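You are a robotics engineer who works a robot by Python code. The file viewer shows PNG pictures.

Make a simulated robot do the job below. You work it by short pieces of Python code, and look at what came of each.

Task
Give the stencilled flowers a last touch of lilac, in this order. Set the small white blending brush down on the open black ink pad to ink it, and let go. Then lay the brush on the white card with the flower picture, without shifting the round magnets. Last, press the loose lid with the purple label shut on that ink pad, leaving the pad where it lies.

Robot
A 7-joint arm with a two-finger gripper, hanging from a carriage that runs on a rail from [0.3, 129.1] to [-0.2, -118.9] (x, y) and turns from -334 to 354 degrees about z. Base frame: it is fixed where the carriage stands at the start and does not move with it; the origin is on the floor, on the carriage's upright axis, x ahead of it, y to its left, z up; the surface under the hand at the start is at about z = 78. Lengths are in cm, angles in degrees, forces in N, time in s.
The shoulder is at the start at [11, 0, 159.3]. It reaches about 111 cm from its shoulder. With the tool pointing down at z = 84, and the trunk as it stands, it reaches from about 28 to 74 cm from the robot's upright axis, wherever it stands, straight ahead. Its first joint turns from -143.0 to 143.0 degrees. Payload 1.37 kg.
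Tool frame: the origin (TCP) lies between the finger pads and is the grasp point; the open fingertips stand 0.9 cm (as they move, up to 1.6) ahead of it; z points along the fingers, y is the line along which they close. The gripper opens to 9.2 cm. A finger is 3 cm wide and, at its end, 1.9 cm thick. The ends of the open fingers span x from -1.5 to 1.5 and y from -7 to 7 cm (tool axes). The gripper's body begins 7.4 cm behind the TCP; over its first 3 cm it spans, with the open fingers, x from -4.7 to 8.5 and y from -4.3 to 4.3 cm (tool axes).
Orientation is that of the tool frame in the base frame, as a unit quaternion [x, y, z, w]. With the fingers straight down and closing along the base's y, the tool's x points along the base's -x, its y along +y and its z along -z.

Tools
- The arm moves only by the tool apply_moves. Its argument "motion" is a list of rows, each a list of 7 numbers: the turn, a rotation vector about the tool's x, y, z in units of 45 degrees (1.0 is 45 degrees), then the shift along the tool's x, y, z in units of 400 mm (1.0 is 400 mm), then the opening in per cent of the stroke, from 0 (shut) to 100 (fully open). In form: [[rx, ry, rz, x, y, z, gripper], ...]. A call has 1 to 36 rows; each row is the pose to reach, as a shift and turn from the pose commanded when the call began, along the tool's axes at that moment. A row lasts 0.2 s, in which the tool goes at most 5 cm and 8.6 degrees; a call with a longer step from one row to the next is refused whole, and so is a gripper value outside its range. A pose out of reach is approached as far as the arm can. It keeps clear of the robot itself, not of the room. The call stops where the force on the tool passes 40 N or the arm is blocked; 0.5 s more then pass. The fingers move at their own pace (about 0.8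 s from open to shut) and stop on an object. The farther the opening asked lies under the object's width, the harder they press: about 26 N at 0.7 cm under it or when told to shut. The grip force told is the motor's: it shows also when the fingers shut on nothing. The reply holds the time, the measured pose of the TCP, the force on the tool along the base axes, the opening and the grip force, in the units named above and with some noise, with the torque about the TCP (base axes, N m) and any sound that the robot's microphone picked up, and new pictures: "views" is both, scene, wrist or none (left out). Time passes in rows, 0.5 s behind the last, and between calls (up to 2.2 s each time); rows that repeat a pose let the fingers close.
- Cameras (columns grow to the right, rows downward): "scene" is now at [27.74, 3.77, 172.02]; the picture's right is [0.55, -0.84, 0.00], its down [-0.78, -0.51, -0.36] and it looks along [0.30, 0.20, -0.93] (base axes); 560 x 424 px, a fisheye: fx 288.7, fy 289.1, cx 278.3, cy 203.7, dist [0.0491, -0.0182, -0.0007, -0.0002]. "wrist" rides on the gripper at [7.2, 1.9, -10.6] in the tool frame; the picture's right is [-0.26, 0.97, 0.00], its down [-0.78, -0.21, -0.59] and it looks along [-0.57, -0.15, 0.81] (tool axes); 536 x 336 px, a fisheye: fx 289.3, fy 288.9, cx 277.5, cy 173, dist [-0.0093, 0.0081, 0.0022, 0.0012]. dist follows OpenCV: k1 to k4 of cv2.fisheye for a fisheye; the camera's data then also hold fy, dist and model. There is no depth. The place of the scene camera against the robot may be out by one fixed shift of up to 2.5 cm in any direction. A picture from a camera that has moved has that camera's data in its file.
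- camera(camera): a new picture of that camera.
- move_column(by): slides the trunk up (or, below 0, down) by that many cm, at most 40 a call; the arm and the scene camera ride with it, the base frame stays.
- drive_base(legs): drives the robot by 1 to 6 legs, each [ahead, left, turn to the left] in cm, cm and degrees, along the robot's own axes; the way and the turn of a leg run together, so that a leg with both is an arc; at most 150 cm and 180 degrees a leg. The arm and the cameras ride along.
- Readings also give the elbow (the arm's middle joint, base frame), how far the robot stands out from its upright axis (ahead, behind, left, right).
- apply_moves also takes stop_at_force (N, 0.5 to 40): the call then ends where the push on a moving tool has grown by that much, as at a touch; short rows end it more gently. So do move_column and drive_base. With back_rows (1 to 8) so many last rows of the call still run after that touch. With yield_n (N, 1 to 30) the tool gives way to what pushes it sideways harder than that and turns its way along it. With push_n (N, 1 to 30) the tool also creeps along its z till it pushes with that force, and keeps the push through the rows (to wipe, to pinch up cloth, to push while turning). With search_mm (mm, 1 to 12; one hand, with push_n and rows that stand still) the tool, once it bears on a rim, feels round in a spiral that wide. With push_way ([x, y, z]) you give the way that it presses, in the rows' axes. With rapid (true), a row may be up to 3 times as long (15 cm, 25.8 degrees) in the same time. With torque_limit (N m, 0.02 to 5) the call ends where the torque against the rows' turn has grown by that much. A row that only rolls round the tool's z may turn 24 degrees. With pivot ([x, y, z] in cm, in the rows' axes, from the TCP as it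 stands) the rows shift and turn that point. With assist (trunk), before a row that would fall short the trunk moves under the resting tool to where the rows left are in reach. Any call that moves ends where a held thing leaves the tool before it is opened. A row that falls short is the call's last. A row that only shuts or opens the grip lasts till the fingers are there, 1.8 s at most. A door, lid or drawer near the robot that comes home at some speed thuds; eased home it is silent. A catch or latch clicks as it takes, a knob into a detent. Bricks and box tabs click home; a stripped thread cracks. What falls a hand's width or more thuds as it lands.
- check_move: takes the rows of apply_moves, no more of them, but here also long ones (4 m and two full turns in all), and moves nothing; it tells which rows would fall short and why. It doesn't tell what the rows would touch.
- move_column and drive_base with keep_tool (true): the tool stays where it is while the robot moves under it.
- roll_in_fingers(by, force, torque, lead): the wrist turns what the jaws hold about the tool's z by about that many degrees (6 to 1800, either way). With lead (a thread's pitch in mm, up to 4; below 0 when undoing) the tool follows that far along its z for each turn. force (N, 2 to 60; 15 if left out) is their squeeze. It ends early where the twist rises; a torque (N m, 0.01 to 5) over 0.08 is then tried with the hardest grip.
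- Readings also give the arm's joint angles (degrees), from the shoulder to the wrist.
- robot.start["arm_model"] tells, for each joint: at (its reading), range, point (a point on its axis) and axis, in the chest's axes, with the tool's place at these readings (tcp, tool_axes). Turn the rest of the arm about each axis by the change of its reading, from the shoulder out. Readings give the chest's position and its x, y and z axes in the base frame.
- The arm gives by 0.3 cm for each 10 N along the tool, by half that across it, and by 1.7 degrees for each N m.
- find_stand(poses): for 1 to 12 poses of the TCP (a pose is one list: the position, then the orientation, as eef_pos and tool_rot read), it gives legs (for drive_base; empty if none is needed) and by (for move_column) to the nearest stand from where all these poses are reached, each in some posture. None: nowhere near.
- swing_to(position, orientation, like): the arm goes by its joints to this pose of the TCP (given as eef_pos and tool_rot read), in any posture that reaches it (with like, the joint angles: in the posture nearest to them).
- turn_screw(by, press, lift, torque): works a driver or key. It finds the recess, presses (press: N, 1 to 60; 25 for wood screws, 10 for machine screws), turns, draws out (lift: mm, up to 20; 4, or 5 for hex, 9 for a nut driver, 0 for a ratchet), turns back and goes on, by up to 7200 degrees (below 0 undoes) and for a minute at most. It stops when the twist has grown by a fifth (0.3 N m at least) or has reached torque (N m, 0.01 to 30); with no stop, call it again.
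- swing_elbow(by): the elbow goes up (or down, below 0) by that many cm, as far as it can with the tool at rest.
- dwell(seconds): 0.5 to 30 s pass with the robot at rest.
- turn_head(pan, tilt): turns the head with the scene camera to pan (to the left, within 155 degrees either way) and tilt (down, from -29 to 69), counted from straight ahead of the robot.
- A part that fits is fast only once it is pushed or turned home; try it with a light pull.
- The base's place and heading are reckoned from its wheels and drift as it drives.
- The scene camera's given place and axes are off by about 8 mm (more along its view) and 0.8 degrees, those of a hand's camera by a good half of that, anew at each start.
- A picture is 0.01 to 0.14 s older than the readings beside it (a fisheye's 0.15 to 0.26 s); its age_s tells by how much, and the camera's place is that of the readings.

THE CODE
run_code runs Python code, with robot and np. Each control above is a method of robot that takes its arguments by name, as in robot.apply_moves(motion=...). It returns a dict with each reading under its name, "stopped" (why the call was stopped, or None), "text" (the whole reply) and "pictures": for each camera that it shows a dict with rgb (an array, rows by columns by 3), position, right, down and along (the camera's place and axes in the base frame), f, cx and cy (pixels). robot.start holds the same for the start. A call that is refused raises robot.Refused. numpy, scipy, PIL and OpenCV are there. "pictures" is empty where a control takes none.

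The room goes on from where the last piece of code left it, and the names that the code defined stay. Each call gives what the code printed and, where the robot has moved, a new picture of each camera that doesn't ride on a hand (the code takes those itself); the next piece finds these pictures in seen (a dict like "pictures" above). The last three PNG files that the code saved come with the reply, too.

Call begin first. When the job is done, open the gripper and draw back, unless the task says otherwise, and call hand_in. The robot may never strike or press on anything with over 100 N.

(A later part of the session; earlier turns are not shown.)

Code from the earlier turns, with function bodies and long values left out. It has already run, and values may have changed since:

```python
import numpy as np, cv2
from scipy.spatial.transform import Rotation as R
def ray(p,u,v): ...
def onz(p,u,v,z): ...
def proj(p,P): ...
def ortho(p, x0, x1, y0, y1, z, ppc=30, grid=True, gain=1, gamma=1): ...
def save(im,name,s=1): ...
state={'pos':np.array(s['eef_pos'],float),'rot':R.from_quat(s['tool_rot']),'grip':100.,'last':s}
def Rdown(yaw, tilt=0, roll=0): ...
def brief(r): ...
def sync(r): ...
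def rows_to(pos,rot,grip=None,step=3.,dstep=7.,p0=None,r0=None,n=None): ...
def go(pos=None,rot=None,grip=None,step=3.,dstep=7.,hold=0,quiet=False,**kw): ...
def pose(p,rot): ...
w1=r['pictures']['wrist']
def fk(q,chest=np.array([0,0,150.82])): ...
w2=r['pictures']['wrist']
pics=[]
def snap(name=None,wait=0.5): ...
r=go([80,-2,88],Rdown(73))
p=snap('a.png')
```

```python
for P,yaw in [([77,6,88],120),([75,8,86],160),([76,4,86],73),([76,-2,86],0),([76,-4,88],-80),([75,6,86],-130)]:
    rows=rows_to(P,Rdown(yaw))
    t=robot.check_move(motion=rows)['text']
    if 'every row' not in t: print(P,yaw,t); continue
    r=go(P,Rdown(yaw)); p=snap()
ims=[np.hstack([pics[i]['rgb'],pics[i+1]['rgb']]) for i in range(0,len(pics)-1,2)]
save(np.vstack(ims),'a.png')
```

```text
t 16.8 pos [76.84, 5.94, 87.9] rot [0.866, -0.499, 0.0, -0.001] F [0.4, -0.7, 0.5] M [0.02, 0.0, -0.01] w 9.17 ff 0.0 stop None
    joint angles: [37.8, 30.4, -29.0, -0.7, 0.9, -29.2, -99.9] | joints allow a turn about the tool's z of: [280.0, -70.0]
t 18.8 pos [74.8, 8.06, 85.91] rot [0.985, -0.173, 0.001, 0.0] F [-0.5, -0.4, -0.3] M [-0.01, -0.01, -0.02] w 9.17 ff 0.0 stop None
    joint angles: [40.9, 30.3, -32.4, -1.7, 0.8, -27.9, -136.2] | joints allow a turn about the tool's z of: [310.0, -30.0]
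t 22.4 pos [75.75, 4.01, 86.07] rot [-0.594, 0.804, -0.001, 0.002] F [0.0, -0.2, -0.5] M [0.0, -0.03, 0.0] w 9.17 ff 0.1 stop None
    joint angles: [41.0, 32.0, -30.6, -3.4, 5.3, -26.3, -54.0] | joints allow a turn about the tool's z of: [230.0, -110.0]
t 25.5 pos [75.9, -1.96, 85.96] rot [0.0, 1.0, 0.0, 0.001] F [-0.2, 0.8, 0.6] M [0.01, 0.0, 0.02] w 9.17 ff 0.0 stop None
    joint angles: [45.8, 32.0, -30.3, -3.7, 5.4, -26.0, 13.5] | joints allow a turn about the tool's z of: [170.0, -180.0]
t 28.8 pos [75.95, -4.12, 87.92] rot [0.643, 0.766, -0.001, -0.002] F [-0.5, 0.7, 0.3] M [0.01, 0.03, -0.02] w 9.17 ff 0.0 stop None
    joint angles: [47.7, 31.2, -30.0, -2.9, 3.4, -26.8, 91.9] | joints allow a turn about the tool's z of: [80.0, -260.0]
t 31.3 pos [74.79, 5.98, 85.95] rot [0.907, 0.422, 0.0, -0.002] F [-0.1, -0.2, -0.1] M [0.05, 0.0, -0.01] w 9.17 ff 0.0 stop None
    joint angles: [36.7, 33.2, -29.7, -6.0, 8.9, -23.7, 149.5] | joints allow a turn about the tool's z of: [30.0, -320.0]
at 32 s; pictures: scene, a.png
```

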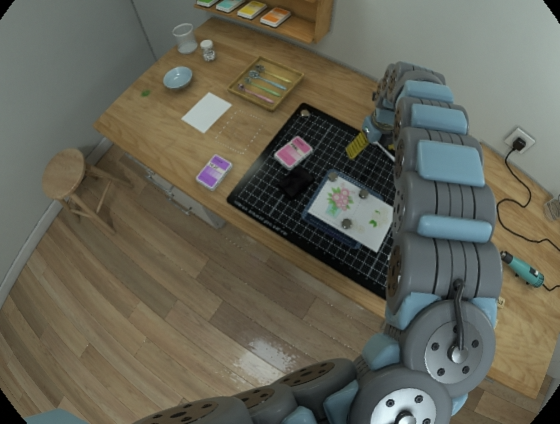

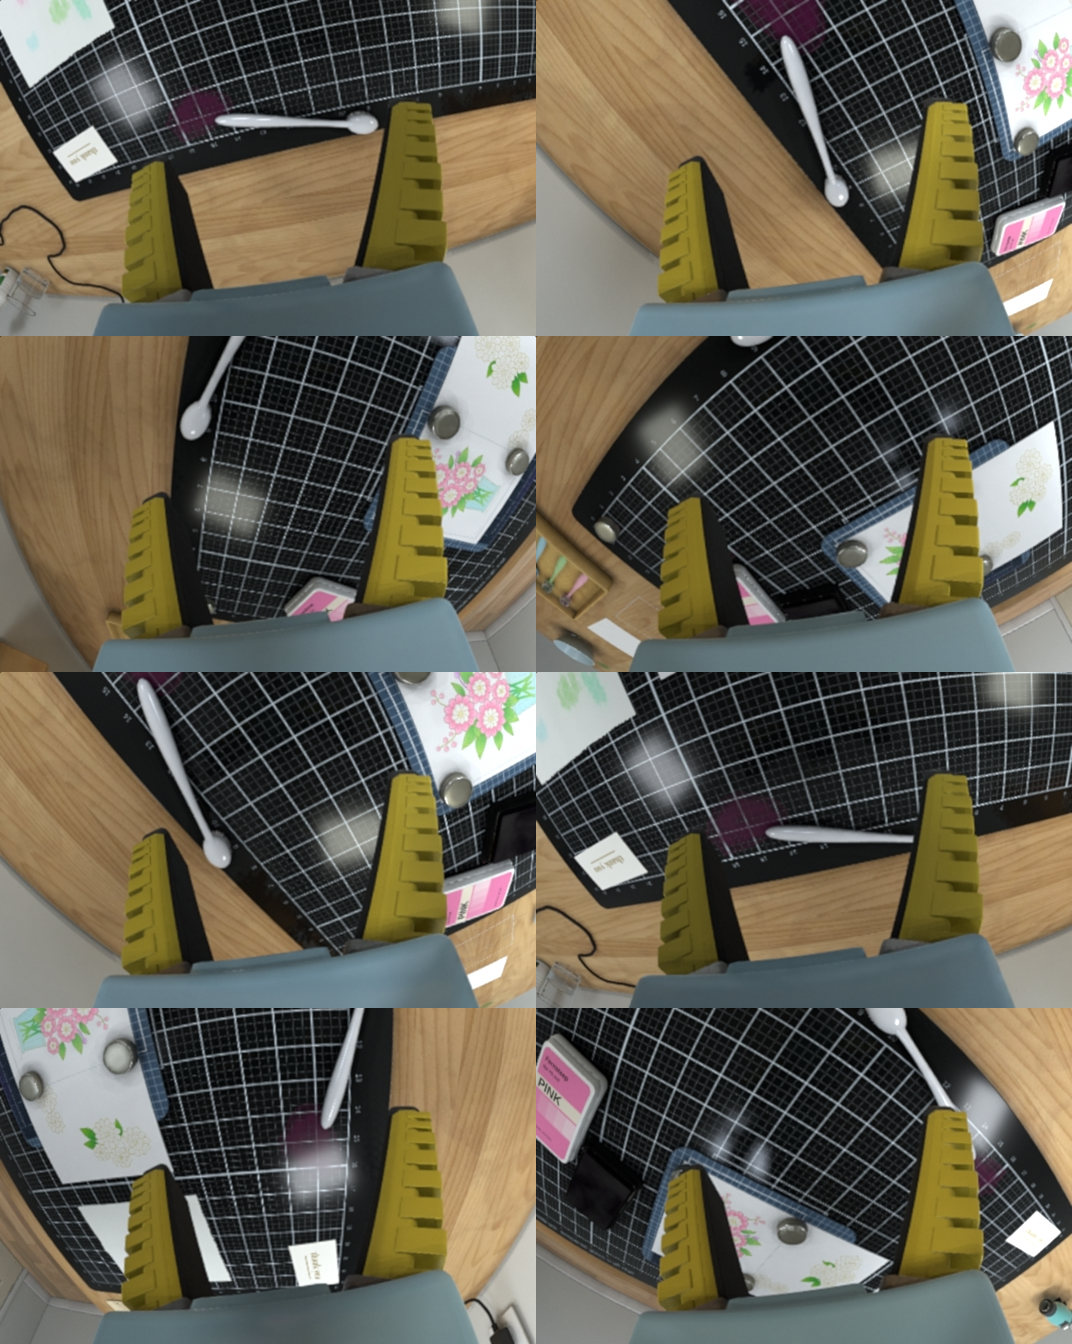

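```python
from scipy.optimize import least_squares
from scipy import ndimage as ndi
def corr(p,c):
    B=np.stack([p['right'],p['down'],p['along']],1)
    U,_,Vt=np.linalg.svd(B); B=U@Vt
    q=dict(p); q['position']=np.array(p['position'])+B@c[:3]
    B2=B@R.from_rotvec(np.radians(c[3:6])).as_matrix()
    q['right'],q['down'],q['along']=B2[:,0],B2[:,1],B2[:,2]
    return q
def gridpt(g,i,j):
    a=np.radians(g[3]); u=-np.asarray(i)*g[4]; v=-(np.asarray(j)-9)*g[4]
    return np.stack([g[0]+u*np.cos(a)-v*np.sin(a), g[1]+u*np.sin(a)+v*np.cos(a), g[2]+0*u],-1)
def detect(p,g,sr=0.8,thr=0.6):
    ppc=20; x0,x1,y0,y1=42,86,-34,34
    im=ortho(p,x0,x1,y0,y1,g[2],ppc,grid=False).astype(np.float32).mean(2)
    n=15; a=np.arange(-n,n+1)/ppc; l=np.exp(-a**2/(2*0.09**2)); T=np.maximum(l[:,None],l[None,:]).astype(np.float32)
    M=cv2.matchTemplate(np.pad(im,n,mode='edge'),T,cv2.TM_CCOEFF_NORMED)
    out=[]; k=int(sr*ppc)
    for i in range(1,14):
        for j in range(1,23):
            P=gridpt(g,i,j); rr=int((x1-P[0])*ppc); cc=int((y1-P[1])*ppc)
            W=M[rr-k:rr+k+1,cc-k:cc+k+1]
            if W.size==0: continue
            a_,b_=np.unravel_index(W.argmax(),W.shape)
            if W.max()<thr or a_ in(0,2*k) or b_ in (0,2*k): continue
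            da=0.5*(W[a_-1,b_]-W[a_+1,b_])/(W[a_-1,b_]-2*W[a_,b_]+W[a_+1,b_]); db=0.5*(W[a_,b_-1]-W[a_,b_+1])/(W[a_,b_-1]-2*W[a_,b_]+W[a_,b_+1])
            Q=np.array([x1-(rr-k+a_+da+.5)/ppc,y1-(cc-k+b_+db+.5)/ppc,g[2]])
            if np.linalg.norm(Q-p['position'])>34: continue
            uv=proj(p,Q)
            if 10<uv[0]<526 and 10<uv[1]<326: out.append((i,j,uv[0],uv[1]))
    return np.array(out)
g0=np.array([81.0,7.3,78.4,0,2.54]); c0=np.zeros(6)
def calib(P,c0,g0,sr):
    D=[detect(corr(p,c0),g0,sr) for p in P]; print([len(d) for d in D])
    idx=[k for k in range(len(P)) if len(D[k])>8]
    def res(x):
        c=x[:6]; g=x[6:11]; out=[]
        for n,k in enumerate(idx):
            e=x[11+6*n:17+6*n]
            q=corr(corr(P[k],c),e)
            out.append(((proj(q,gridpt(g,D[k][:,0],D[k][:,1]))-D[k][:,2:])/0.4).ravel())
            out.append(e/np.array([.04,.04,.04,.08,.08,.08]))
        out.append(c/np.array([.4,.4,.4,.5,.5,.5])); out.append([(g[4]-2.54)/0.02])
        return np.concatenate(out)
    sol=least_squares(res,np.r_[c0,g0,np.zeros(6*len(idx))],loss='soft_l1')
    cov=np.linalg.inv(sol.jac.T@sol.jac)
    print('c',sol.x[:6].round(3),'g',sol.x[6:11].round(3),'med',np.median(np.abs(sol.fun)),'sd',np.sqrt(np.diag(cov))[:11].round(3))
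    print(sol.x[11:].reshape(-1,6).round(2))
    return sol.x[:6],sol.x[6:11]
CAL,G=calib(pics+[w1],c0,g0,0.9)
CAL,G=calib(pics+[w1],CAL,G,0.4)
```

```text
[61, 32, 57, 63, 42, 64, 49, 64, 27]
c [-0.066 -0.025 -0.009 -0.448  0.012  0.075] g [ 8.1123e+01  7.4940e+00  7.8357e+01 -2.1000e-02  2.5420e+00] med 0.12902127675005204 sd [0.026 0.236 0.324 0.05  0.077 0.109 0.025 0.024 0.402 0.124 0.005]
[[ 0.01 -0.06  0.03  0.03 -0.03  0.01]
 [ 0.03 -0.04  0.07  0.07  0.   -0.04]
 [-0.02 -0.05  0.01 -0.    0.04 -0.06]
 [-0.01  0.02 -0.01 -0.04 -0.01 -0.04]
 [-0.03  0.02 -0.02  0.01 -0.04 -0.02]
 [-0.01  0.01 -0.02 -0.01 -0.04  0.09]
 [ 0.04  0.03 -0.02 -0.02  0.07  0.05]
 [-0.02  0.03  0.   -0.06  0.01  0.07]
 [ 0.01 -0.01 -0.01  0.03  0.01 -0.02]]
[61, 31, 55, 62, 41, 64, 49, 62, 24]
c [-0.062 -0.026 -0.01  -0.461  0.003  0.079] g [ 8.1120e+01  7.4920e+00  7.8366e+01 -2.7000e-02  2.5410e+00] med 0.12680364822898582 sd [0.026 0.236 0.324 0.05  0.077 0.11  0.026 0.025 0.402 0.124 0.005]
[[ 0.01 -0.06  0.03  0.03 -0.03  0.02]
 [ 0.03 -0.05  0.08  0.06  0.01 -0.04]
 [-0.01 -0.06  0.01 -0.    0.03 -0.07]
 [-0.01  0.02 -0.01 -0.05 -0.   -0.03]
 [-0.04  0.01 -0.02 -0.   -0.03 -0.02]
 [-0.01  0.01 -0.03 -0.01 -0.04  0.09]
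 [ 0.05  0.03 -0.02 -0.    0.05  0.05]
 [-0.02  0.03  0.   -0.06  0.01  0.07]
 [ 0.01  0.   -0.01  0.01  0.01 -0.03]]
at 32 s; pictures: none, as the robot has not moved
```

```python
r=go([76,0,87],Rdown(-20)); r=go([79,-2,86],Rdown(73))
p=snap()
C=lambda p:corr(p,CAL)
ims=[ortho(C(pics[k]),77,86,-8,10,79.2,38) for k in (0,1,2,4,5,6,7,8)]
save(np.vstack([np.hstack(ims[i:i+2]) for i in range(0,8,2)]),'a.png')
```

```text
t 35.6 pos [75.98, 0.08, 86.82] rot [0.172, 0.985, 0.001, 0.001] F [0.2, -0.2, -0.7] M [0.03, 0.01, 0.01] w 9.17 ff 0.0 stop None
    joint angles: [44.9, 30.1, -30.3, -2.0, 0.4, -27.3, 35.5] | joints allow a turn about the tool's z of: [150.0, -200.0]
t 38.9 pos [78.89, -2.07, 85.93] rot [-0.597, 0.802, 0.0, -0.002] F [0.3, -0.1, -0.7] M [-0.03, 0.02, 0.0] w 9.17 ff 0.0 stop None
    joint angles: [34.1, 28.9, -21.9, -0.9, -2.4, -28.0, -63.5] | joints allow a turn about the tool's z of: [240.0, -100.0]
at 39 s; pictures: scene, a.png
```

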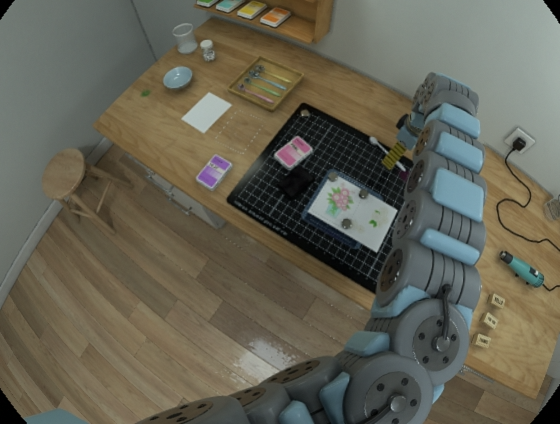

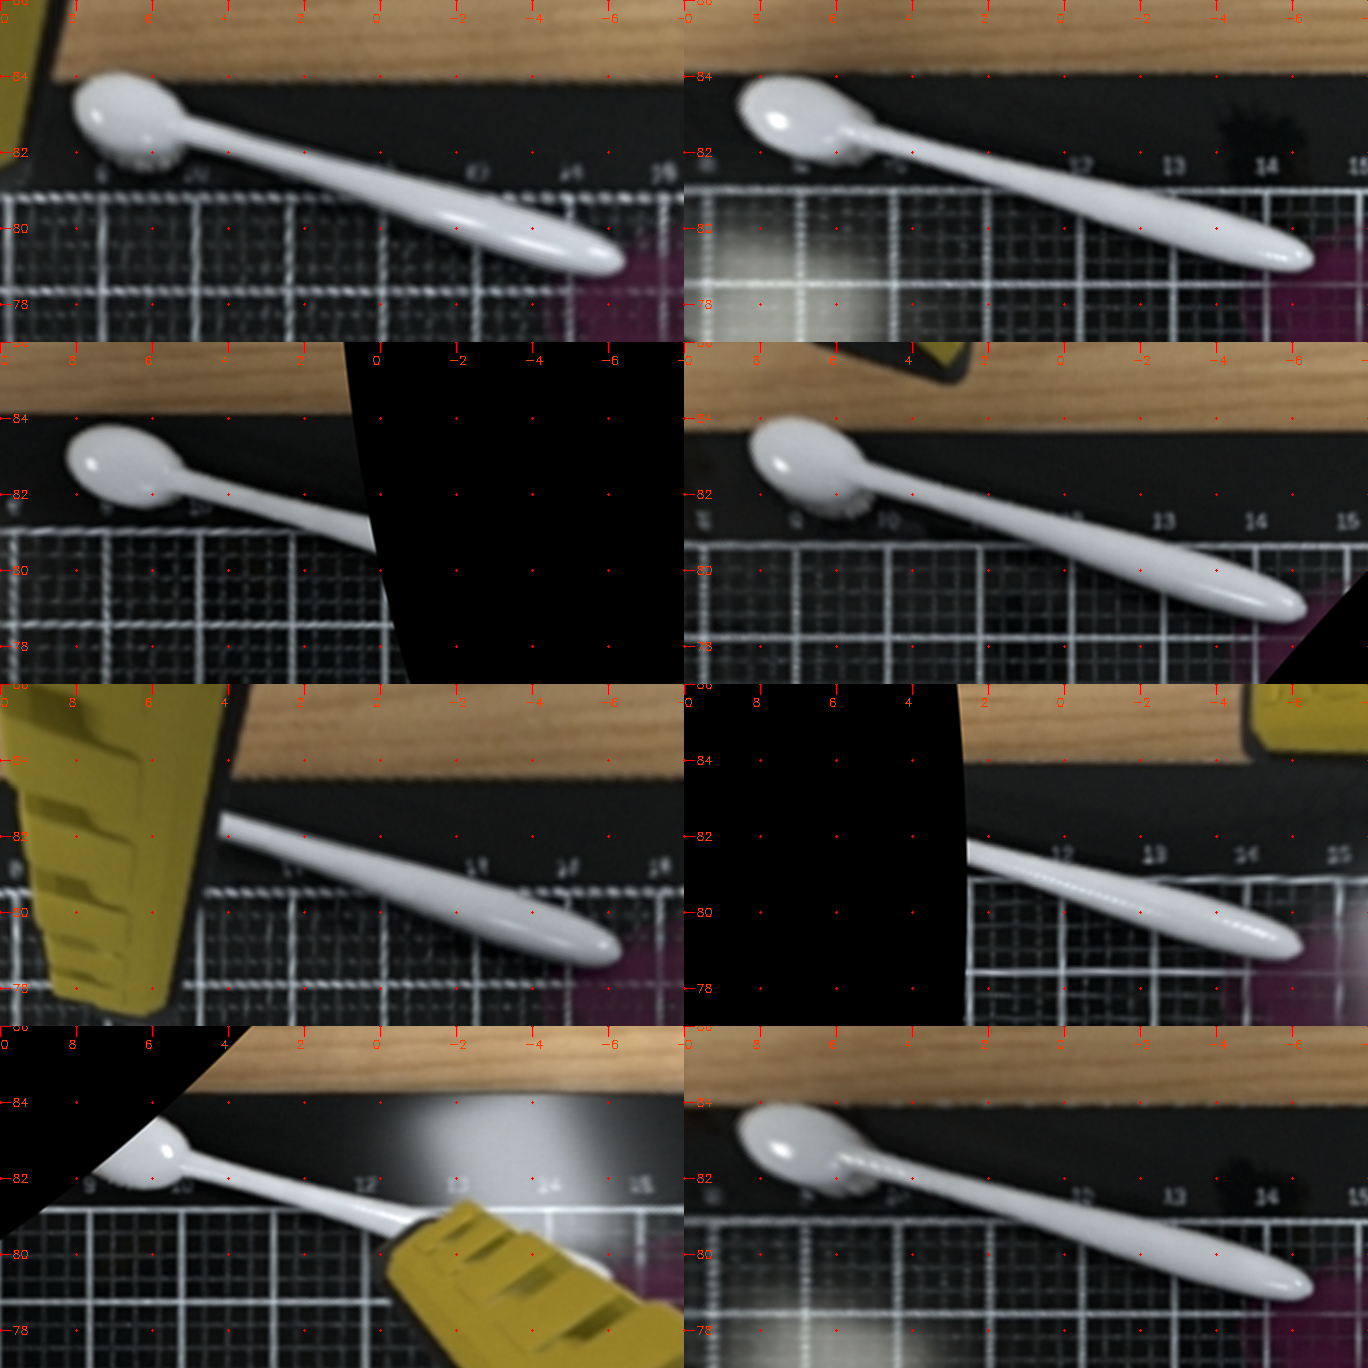

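```python
byaw=74.3; bd=np.array([np.cos(np.radians(byaw)),np.sin(np.radians(byaw))])
gp=np.array([79.15,-6.45])+3.8*bd; print(gp)
r=go([gp[0],gp[1],82.5],Rdown(byaw),grip=35,step=1.5,hold=3)
p=snap('a.png')
save(ortho(C(p),75,86,-8,10,79.1,60),'b.png')
```

```text
[80.17828169 -2.79177136]
t 40.6 pos [80.2, -2.93, 82.51] rot [-0.605, 0.796, 0.0, 0.0] F [-0.4, -1.1, 0.4] M [-0.01, 0.01, 0.02] w 3.34 ff 2.4 stop None
    mean force: [0.39, -0.53, -0.03] | joint angles: [24.5, 27.1, -14.9, 0.2, -4.3, -27.7, -69.0] | joints allow a turn about the tool's z of: [250.0, -100.0]
at 41 s; pictures: scene, a.png, b.png
```

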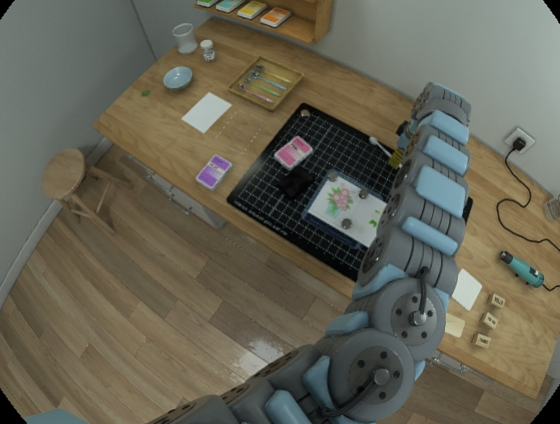

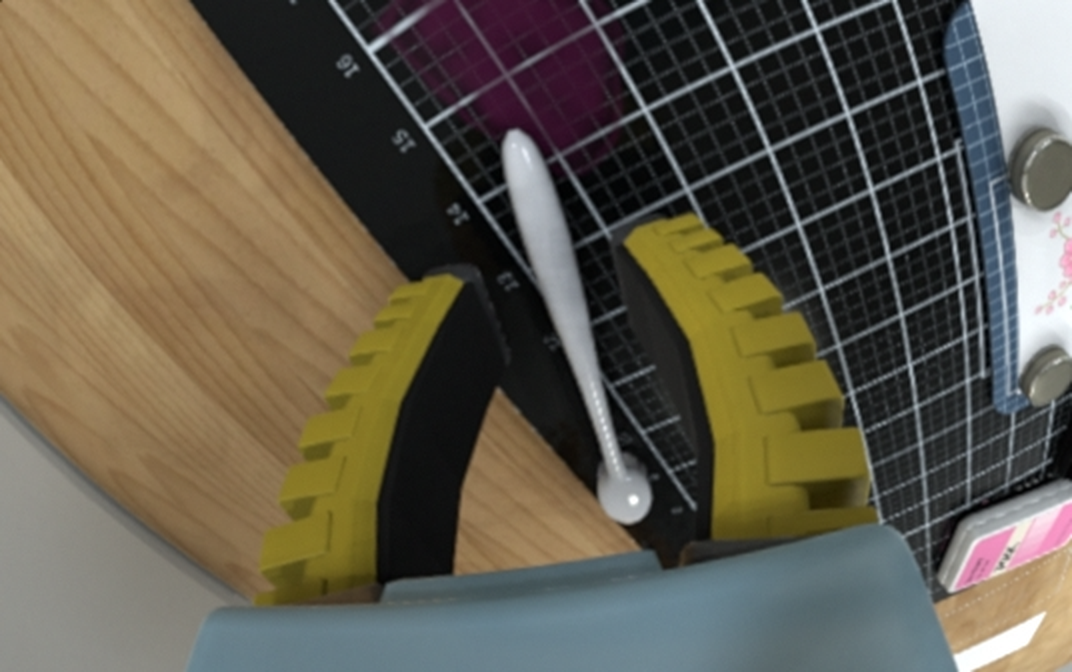

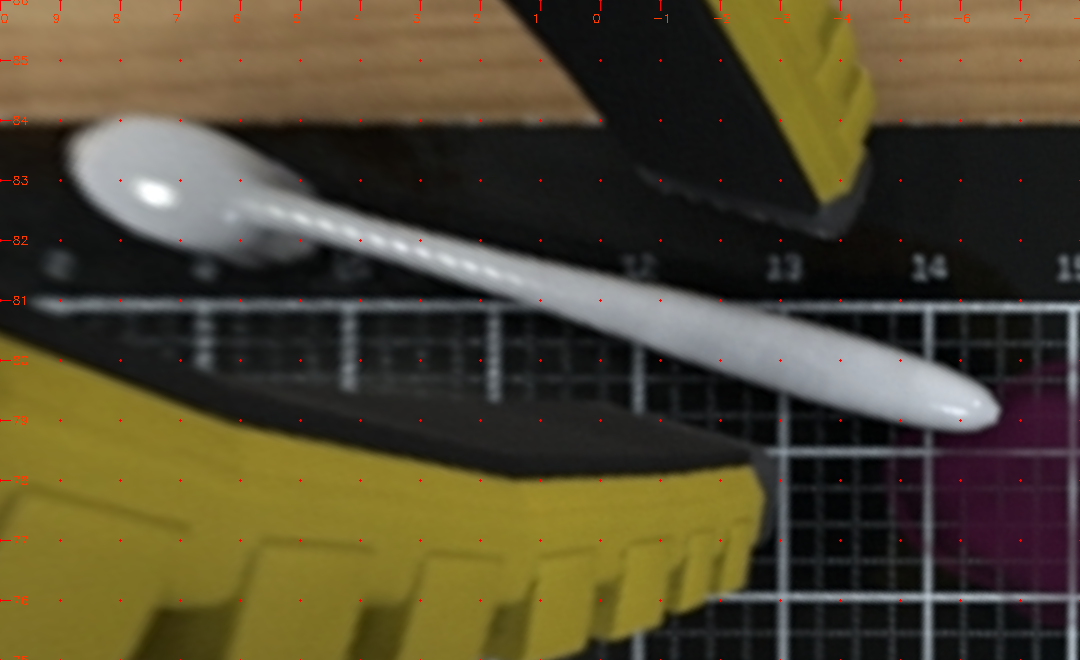

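```python
r=go([gp[0],gp[1],85],step=1.5)
ims=[]; fing={}
for g in (70,50,13,0):
    r=go(grip=g,hold=3)
    p=robot.camera(camera='wrist')['pictures']['wrist']; ims.append(p['rgb']); fing[g]=(p,r)
save(np.vstack([np.hstack(ims[:2]),np.hstack(ims[2:])]),'a.png',1.4)
r=go(grip=30,hold=3)
```

```text
t 42.0 pos [80.15, -2.78, 84.85] rot [-0.605, 0.796, -0.001, 0.001] F [0.5, -0.5, 0.3] M [-0.03, 0.0, 0.01] w 3.34 ff 1.9 stop None
    joint angles: [28.2, 28.0, -17.4, 0.0, -3.5, -28.3, -67.7] | joints allow a turn about the tool's z of: [250.0, -100.0]
t 43.1 pos [80.17, -2.7, 85.01] rot [-0.605, 0.796, -0.001, 0.001] F [-0.5, 0.1, 0.1] M [-0.02, 0.01, -0.05] w 6.52 ff 1.7 stop None
    mean force: [-0.19, -0.12, -0.04] | joint angles: [28.3, 28.0, -17.5, 0.0, -3.5, -28.3, -67.6] | joints allow a turn about the tool's z of: [250.0, -100.0]
t 44.3 pos [80.17, -2.7, 85.0] rot [-0.605, 0.796, -0.001, 0.001] F [0.2, 0.3, -1.0] M [-0.03, 0.01, -0.01] w 4.73 ff 2.5 stop None
    mean force: [-0.23, 0.01, 0.07] | joint angles: [28.3, 28.0, -17.5, 0.0, -3.5, -28.3, -67.6] | joints allow a turn about the tool's z of: [250.0, -100.0]
t 45.7 pos [80.18, -2.69, 85.0] rot [-0.605, 0.796, -0.001, 0.001] F [0.3, -0.9, 0.3] M [0.03, 0.0, 0.01] w 1.38 ff 3.3 stop None
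    mean force: [-0.05, -0.07, -0.09] | joint angles: [28.3, 28.0, -17.5, 0.0, -3.5, -28.3, -67.6] | joints allow a turn about the tool's z of: [250.0, -100.0]
t 46.9 pos [80.16, -2.69, 84.98] rot [-0.605, 0.796, 0.0, 0.001] F [-0.5, -0.4, 0.5] M [-0.03, 0.01, -0.03] w 0.0 ff 16.9 stop None
    mean force: [0.08, -0.2, -0.41] | joint angles: [28.3, 28.0, -17.5, 0.0, -3.5, -28.3, -67.6] | joints allow a turn about the tool's z of: [250.0, -100.0]
t 48.3 pos [80.16, -2.68, 84.98] rot [-0.605, 0.796, 0.0, 0.001] F [-0.8, 0.4, 0.0] M [-0.01, 0.01, -0.01] w 2.89 ff 2.4 stop None
    mean force: [-0.02, 0.16, 0.15] | joint angles: [28.3, 28.0, -17.5, 0.0, -3.5, -28.3, -67.6] | joints allow a turn about the tool's z of: [250.0, -100.0]
at 48 s; pictures: scene, a.png
```

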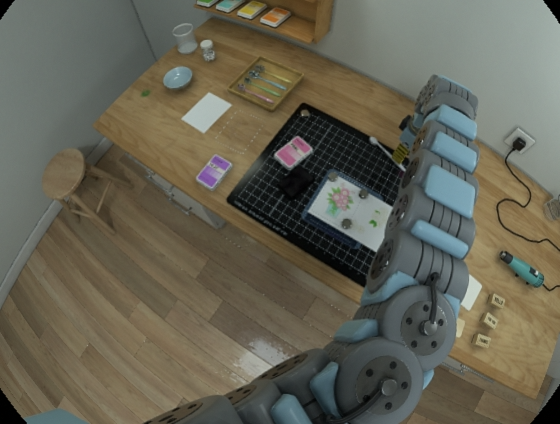

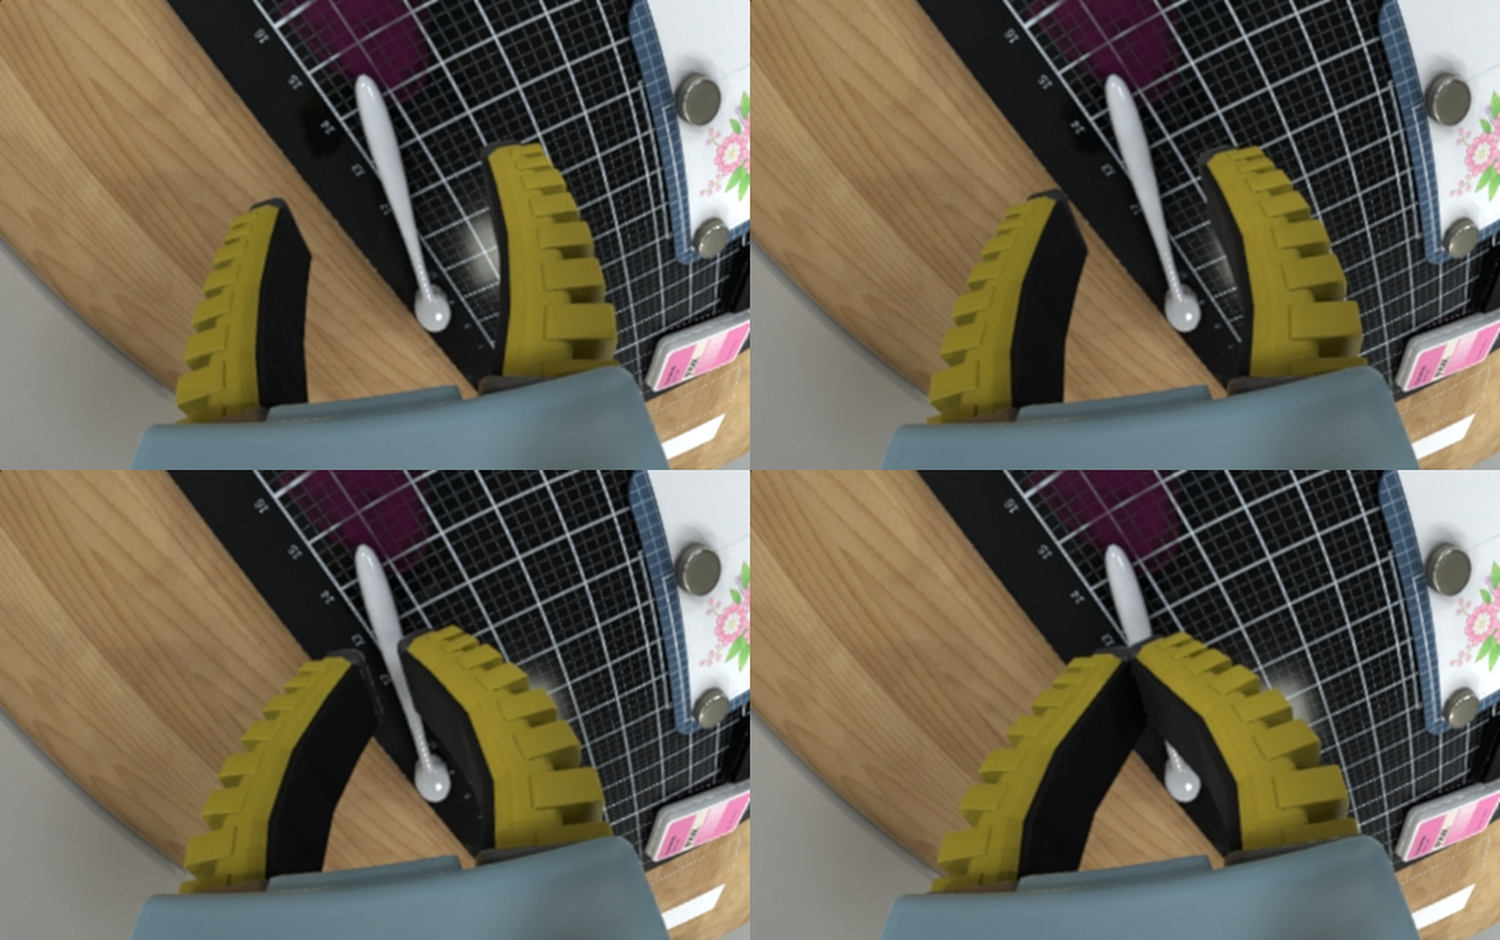

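```python
def sideview(p,rr,xp=1.5,ppc=50,y0=-7,y1=7,z0=-5,z1=3):
    Rt=R.from_quat(rr['tool_rot']); o=np.array(rr['eef_pos'])
    Y=y0+(np.arange(int((y1-y0)*ppc))+.5)/ppc; Z=z0+(np.arange(int((z1-z0)*ppc))+.5)/ppc
    P=np.stack(np.broadcast_arrays(xp,Y[None,:],Z[:,None]),-1).astype(float)
    W=Rt.apply(P.reshape(-1,3)).reshape(P.shape)+o
    uv=proj(C(p),W).astype(np.float32)
    im=cv2.remap(p['rgb'],uv[...,0],uv[...,1],cv2.INTER_CUBIC)
    im=np.ascontiguousarray((255*(im/255.)**0.6).astype(np.uint8))
    for y in range(y0,y1+1):
        cv2.putText(im,str(y),(int((y-y0)*ppc)-5,12),0,0.4,(255,0,0),1)
        for z in range(z0,z1+1): cv2.circle(im,(int((y-y0)*ppc),int((z-z0)*ppc)),2,(255,0,0) if (y or z) else (0,255,0),-1)
    for z in range(z0,z1+1): cv2.putText(im,str(z),(3,int((z-z0)*ppc)+4),0,0.4,(255,0,0),1)
    return im
ims=[sideview(*fing[g]) for g in (70,50,13,0)]
save(np.vstack([np.hstack(ims[:2]),np.hstack(ims[2:])]),'a.png')
```

```text
at 48 s; pictures: a.png
```

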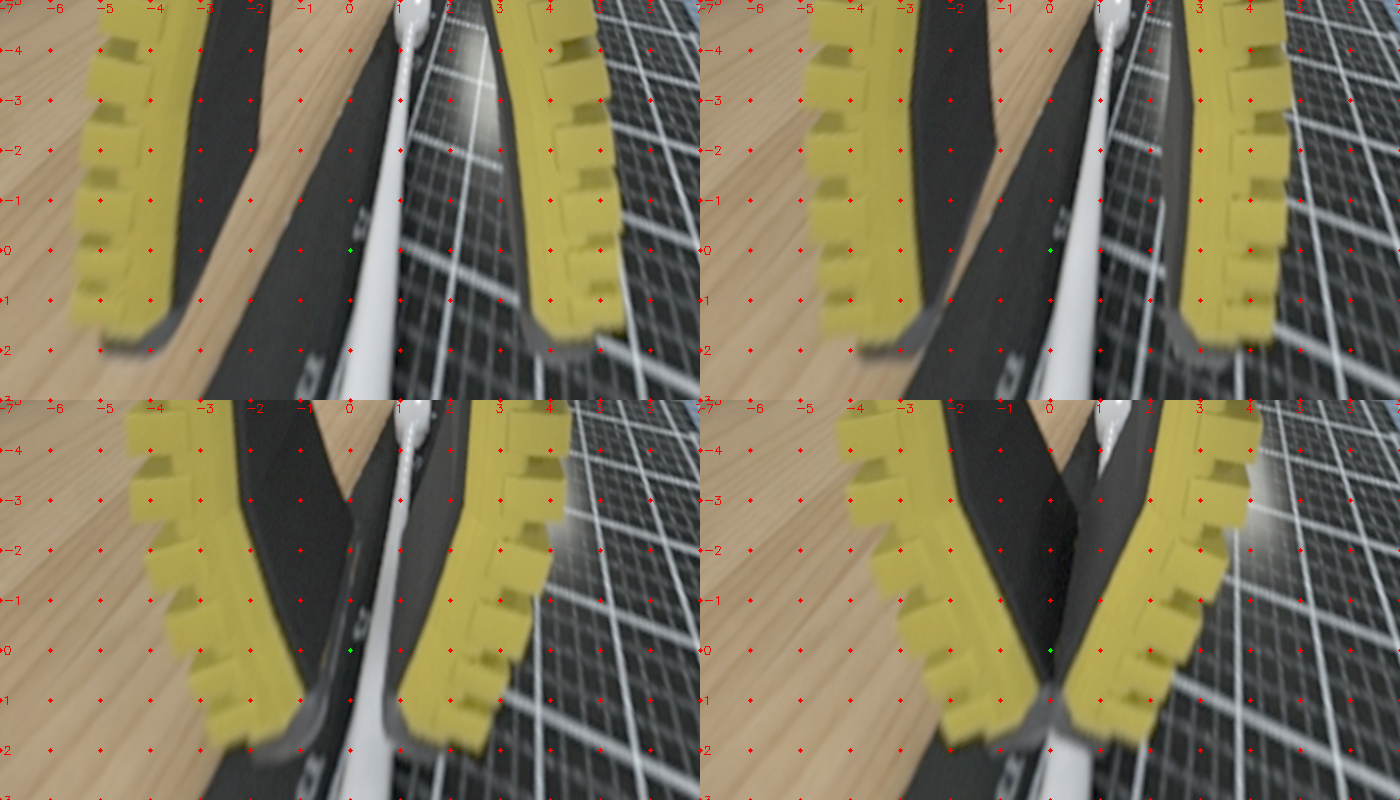

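```python
r=go([gp[0],gp[1],81.2],grip=26,step=1.5,hold=2)
r=go([gp[0],gp[1],79.4],step=0.1,stop_at_force=2.0)
print(r['text'])
rr=robot.dwell(seconds=0.6); brief(rr)
p=robot.camera(camera='wrist')['pictures']['wrist']; save(p['rgb'],'a.png',2); save(sideview(p,rr),'b.png')
```

```text
t 49.4 pos [80.03, -2.73, 81.03] rot [-0.605, 0.796, 0.002, 0.0] F [0.5, -0.6, 0.6] M [0.0, -0.01, 0.0] w 2.54 ff 3.4 stop None
    mean force: [0.52, -0.07, -0.24] | joint angles: [22.3, 26.7, -13.4, 0.3, -4.4, -27.4, -69.6] | joints allow a turn about the tool's z of: [250.0, -100.0]
t 52.1 pos [79.92, -2.73, 80.2] rot [-0.605, 0.796, 0.001, 0.001] F [-0.5, 0.0, 0.6] M [-0.03, 0.0, -0.02] w 2.41 ff 2.9 stop stopped in row 11: the force on the tool changed by as much as was asked; the commanded pose now lies on the row's line, as far along as the tool got
    joint angles: [20.3, 26.3, -12.0, 0.5, -4.5, -27.2, -70.4] | joints allow a turn about the tool's z of: [250.0, -100.0] | stopped in row 11: the force on the tool changed by as much as was asked; the commanded pose now lies on the row's line, as far along as the tool got
clock: 52.1
eef_pos: [79.92, -2.73, 80.2]
tool_rot: [-0.605, 0.796, 0.001, 0.001]
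contact_force: [-0.5, 0.0, 0.6]
moment: [-0.03, 0.0, -0.02]
width: 2.41
finger_force: 2.9
joint angles: [20.3, 26.3, -12.0, 0.5, -4.5, -27.2, -70.4]
elbow: [58.69, -4.13, 113.63]
joints allow a turn about the tool's z of: [250.0, -100.0]
trunk travel left (down, up): [-22.4, 35.7]
robot x, y, heading: [-0.13, 0.16, -0.1]
stands out: [85.6, 14.0, 12.0, 12.6]
chest position: [-0.06, -0.03, 130.65]
chest axes: [[1.0, 0.0, 0.0], [0.0, 1.0, 0.0], [0.0, 0.0, 1.0]]
head pan, tilt: [33.3, 68.8]
stopped in row 11: the force on the tool changed by as much as was asked; the commanded pose now lies on the row's line, as far along as the tool got
t 52.8 pos [79.93, -2.73, 80.21] rot [-0.605, 0.796, 0.001, 0.001] F [0.1, 0.1, 0.4] M [0.01, -0.04, 0.0] w 2.41 ff 3.1 stop None
    mean force: [0.04, -0.4, -0.08] | joint angles: [20.3, 26.3, -12.0, 0.5, -4.5, -27.2, -70.4]
at 53 s; pictures: scene, a.png, b.png
```

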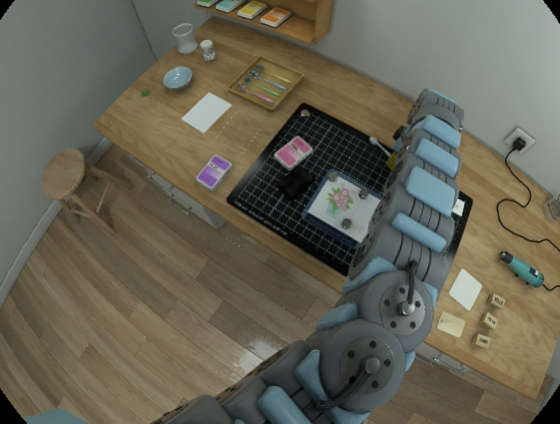

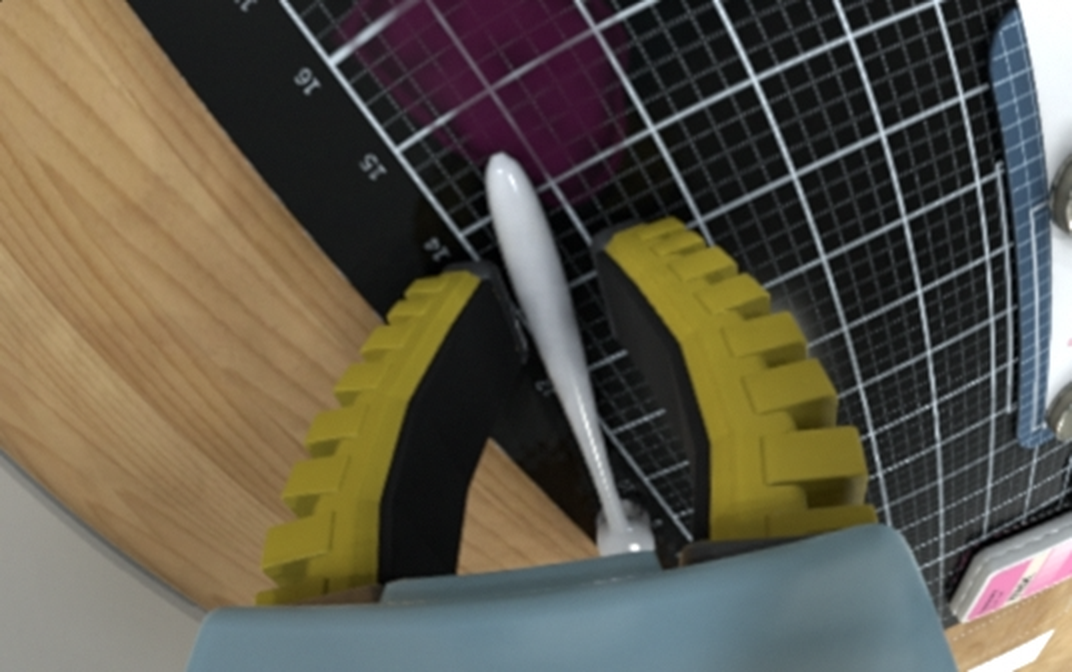

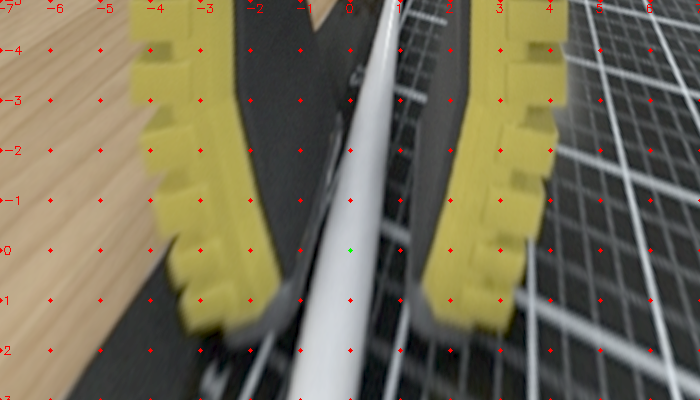

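```python
for (pp,q) in list(fing.values())+[(p,rr)]:
    print(R.from_quat(q['tool_rot']).inv().apply(pp['position']-np.array(q['eef_pos'])).round(2), R.from_quat(q['tool_rot']).inv().apply(pp['along']).round(4))
r=go([gp[0],gp[1],82],Rdown(byaw),step=1)
r=robot.move_column(by=-5,keep_tool=True); brief(r); sync(r)
r=go([gp[0],gp[1],80.8],Rdown(byaw),step=0.5,hold=2)
p=robot.camera(camera='wrist')['pictures']['wrist']; save(p['rgb'],'a.png',2); save(sideview(p,r),'b.png')
```

```text
[  7.39   2.02 -10.48] [-0.5687 -0.1554  0.8078]
[  7.38   2.02 -10.48] [-0.5687 -0.1555  0.8078]
[  7.4    2.02 -10.48] [-0.5687 -0.1556  0.8078]
[  7.38   2.04 -10.48] [-0.5676 -0.1565  0.8083]
[  7.15   1.95 -10.48] [-0.566  -0.1545  0.8097]
t 53.6 pos [80.38, -2.84, 82.05] rot [-0.604, 0.797, -0.001, 0.001] F [-0.3, -0.6, -0.3] M [0.01, -0.03, 0.0] w 2.41 ff 3.1 stop None
    joint angles: [22.3, 26.9, -13.4, 0.4, -4.1, -27.8, -69.7] | joints allow a turn about the tool's z of: [250.0, -100.0]
t 55.0 pos [80.32, -2.75, 82.17] rot [-0.604, 0.797, 0.0, 0.0] F [0.4, -0.3, -0.7] M [0.04, 0.01, -0.03] w 2.41 ff 3.0 stop None
    joint angles: [29.4, 28.4, -18.3, 0.6, -2.8, -29.5, -67.2]
t 56.1 pos [80.22, -2.66, 80.75] rot [-0.604, 0.797, 0.0, 0.0] F [-0.2, 0.9, 0.3] M [-0.03, 0.02, -0.03] w 2.41 ff 3.5 stop None
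    mean force: [0.4, -0.27, -0.19] | joint angles: [28.6, 28.1, -17.7, 0.3, -3.3, -28.9, -67.5] | joints allow a turn about the tool's z of: [250.0, -100.0]
at 56 s; pictures: scene, a.png, b.png
```

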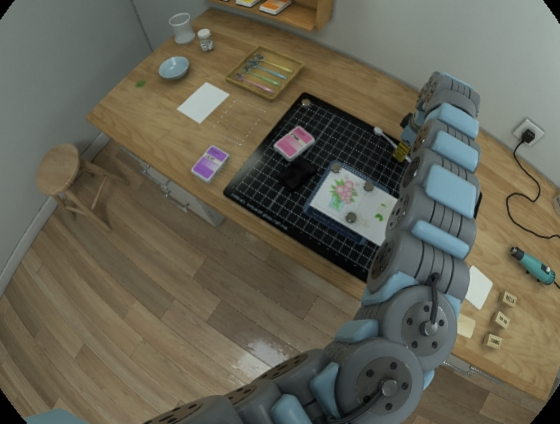

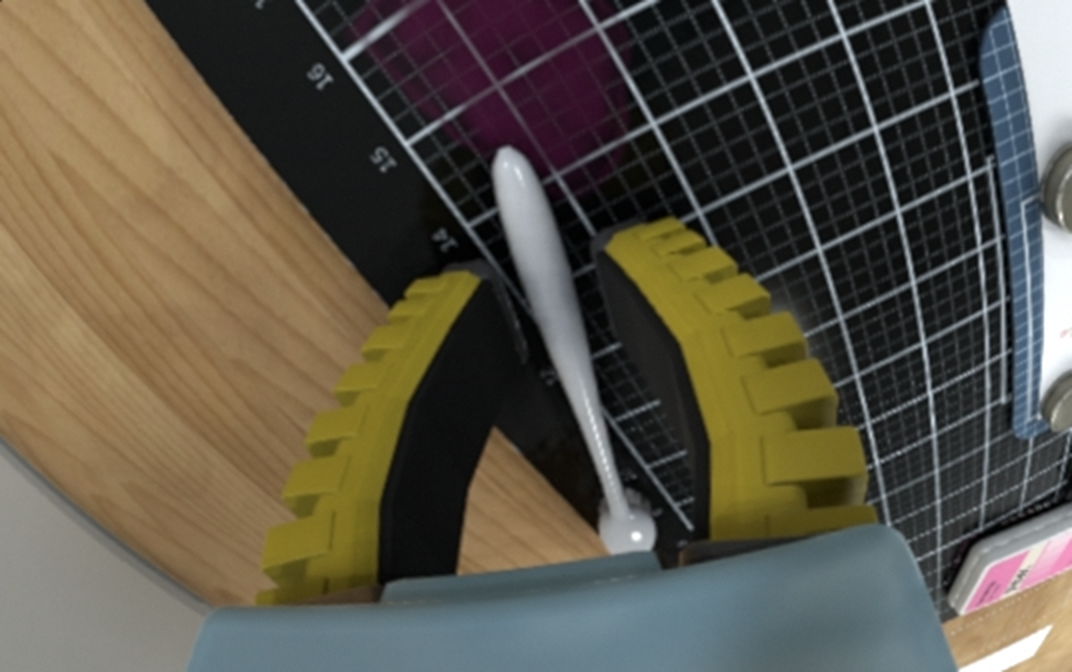

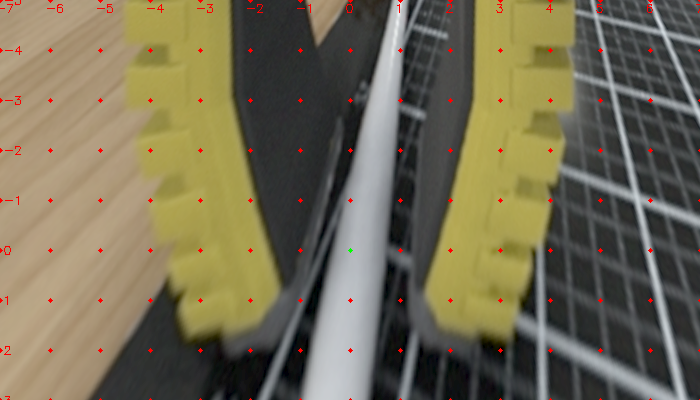

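```python
A=np.array([R.from_quat(q['rot']).inv().apply(q['position']-q['eef']) for q in pics]); print(A.round(2), A.mean(0))
for q in pics: print((q['position']-q['eef']-R.from_quat(q['rot']).apply(A.mean(0))).round(2))
r=go([gp[0],gp[1],79.5],step=0.08,stop_at_force=3.5)
rr=robot.dwell(seconds=0.6); brief(rr)
p=robot.camera(camera='wrist')['pictures']['wrist']; save(p['rgb'],'a.png',2); print(p['position'])
```

```text
[[  7.25   1.99 -10.57]
 [  7.14   2.1  -10.63]
 [  6.92   1.96 -10.6 ]
 [  7.     2.01 -10.48]
 [  7.08   2.05 -10.39]
 [  7.28   2.07 -10.5 ]
 [  7.31   1.76 -10.53]
 [  7.16   2.03 -10.51]
 [  7.11   2.06 -10.54]
 [  7.12   2.18 -10.47]] [  7.13801388   2.02151661 -10.52367352]
[-0.12 -0.03  0.05]
[-0.07  0.02  0.11]
[-0.06  0.22  0.08]
[-0.12  0.06 -0.05]
[-0.01  0.06 -0.13]
[-0.15  0.05 -0.02]
[-0.29  0.12  0.01]
[ 0.02  0.01 -0.02]
[-0.03  0.04  0.02]
[-0.14  0.06 -0.05]
t 58.6 pos [80.18, -2.79, 80.09] rot [-0.604, 0.797, 0.0, 0.0] F [-0.2, 0.6, -0.1] M [0.02, 0.01, 0.01] w 2.41 ff 2.1 stop stopped in row 10: the force on the tool changed by as much as was asked; the commanded pose now lies on the row's line, as far along as the tool got
    joint angles: [28.0, 27.9, -17.3, 0.3, -3.5, -28.7, -67.6] | joints allow a turn about the tool's z of: [250.0, -100.0] | stopped in row 10: the force on the tool changed by as much as was asked; the commanded pose now lies on the row's line, as far along as the tool got
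t 59.2 pos [80.17, -2.79, 80.1] rot [-0.604, 0.797, 0.0, 0.0] F [0.5, 0.5, 0.6] M [-0.02, 0.02, 0.0] w 2.41 ff 3.3 stop None
    mean force: [0.21, 0.02, 0.2] | joint angles: [28.0, 27.9, -17.3, 0.3, -3.5, -28.7, -67.6]
[76.29 -9.11 90.67]
at 59 s; pictures: scene, a.png
```

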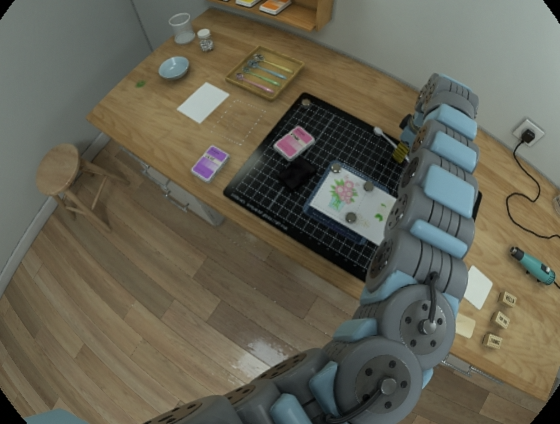

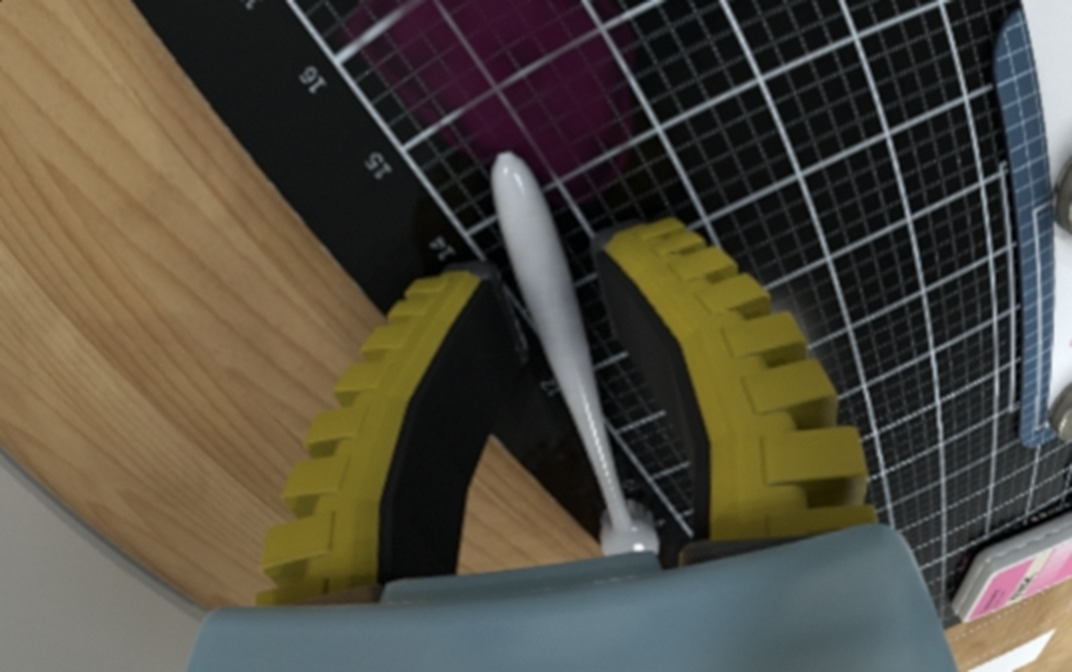

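```python
def grip_to(g,n=4,hold=3,**kw):
    g0=state['grip']
    rows=[[0,0,0,0,0,0,float(g0+(g-g0)*(i+1)/n)] for i in range(n)]+[[0,0,0,0,0,0,float(g)]]*hold
    r=robot.apply_moves(motion=rows,**kw); state['grip']=g; state['last']=r; brief(r); return r
r=grip_to(8,n=4)
p=robot.camera(camera='wrist')['pictures']['wrist']; save(p['rgb'],'a.png',2); save(sideview(p,r),'b.png')
```

```text
t 60.7 pos [80.17, -2.78, 80.09] rot [-0.604, 0.797, 0.002, 0.0] F [0.4, -0.2, 0.0] M [-0.01, 0.01, -0.01] w 1.02 ff 7.6 stop None
    mean force: [-0.05, -0.17, 0.06] | joint angles: [28.0, 27.9, -17.3, 0.3, -3.5, -28.7, -67.6] | joints allow a turn about the tool's z of: [250.0, -100.0]
at 61 s; pictures: scene, a.png, b.png
```

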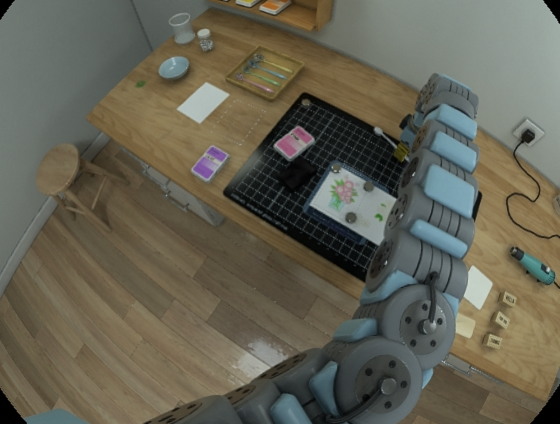

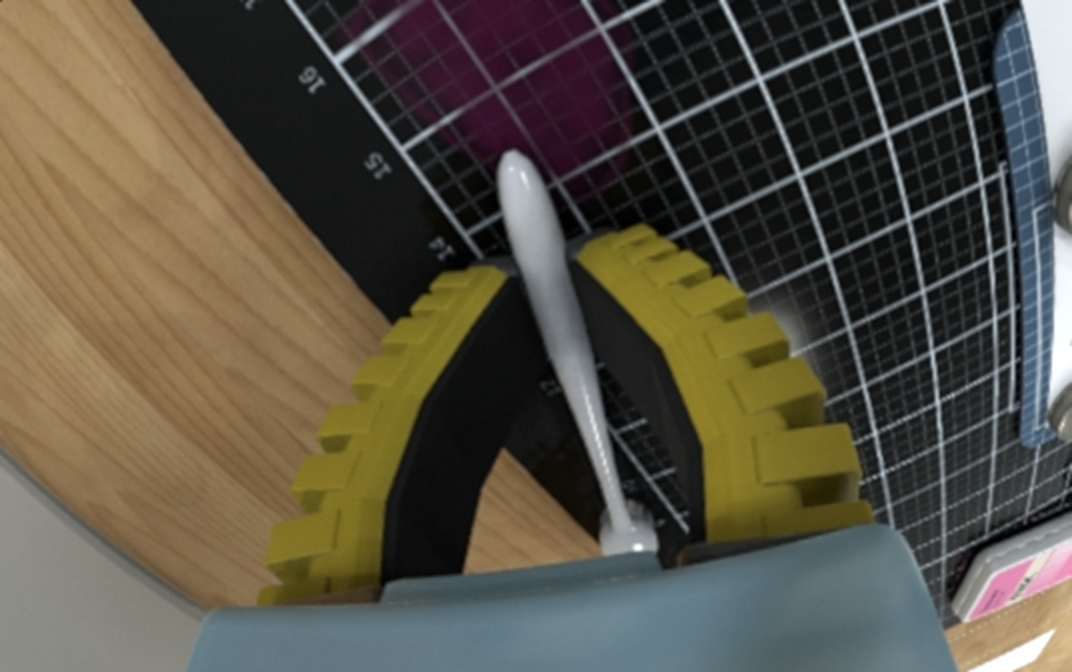

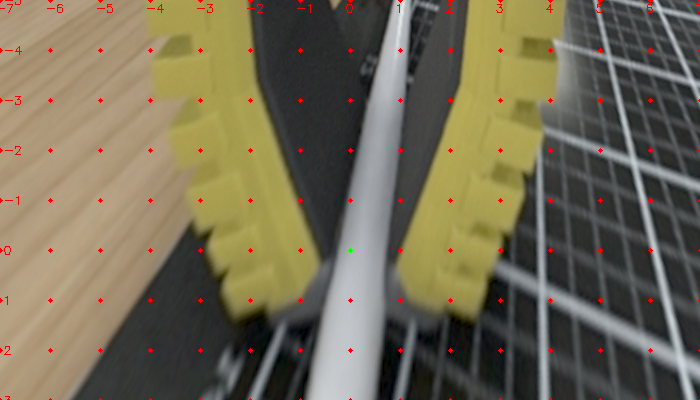

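```python
r=grip_to(4,n=1,hold=3)
pg0=robot.camera(camera='wrist')['pictures']['wrist']
r=go([80.17,-2.78,82.1],step=0.4,hold=2)
pg1=robot.camera(camera='wrist')['pictures']['wrist']
save(np.hstack([pg0['rgb'][40:320,160:400],pg1['rgb'][40:320,160:400]]),'a.png',3)
```

```text
t 61.9 pos [80.17, -2.78, 80.13] rot [-0.604, 0.797, 0.002, 0.0] F [-0.7, -0.3, 1.6] M [0.02, 0.01, 0.01] w 0.76 ff 13.0 stop None
    mean force: [-0.25, -0.19, 1.19] | joint angles: [28.0, 27.9, -17.3, 0.3, -3.4, -28.7, -67.7] | joints allow a turn about the tool's z of: [250.0, -100.0]
t 63.6 pos [80.25, -2.87, 82.18] rot [-0.604, 0.797, 0.0, 0.0] F [0.5, -0.4, 0.0] M [-0.02, -0.01, 0.03] w 0.72 ff 12.1 stop None
    mean force: [-0.09, 0.06, -0.07] | joint angles: [29.6, 28.4, -18.4, 0.5, -2.8, -29.4, -67.1] | joints allow a turn about the tool's z of: [250.0, -100.0]
at 64 s; pictures: scene, a.png
```

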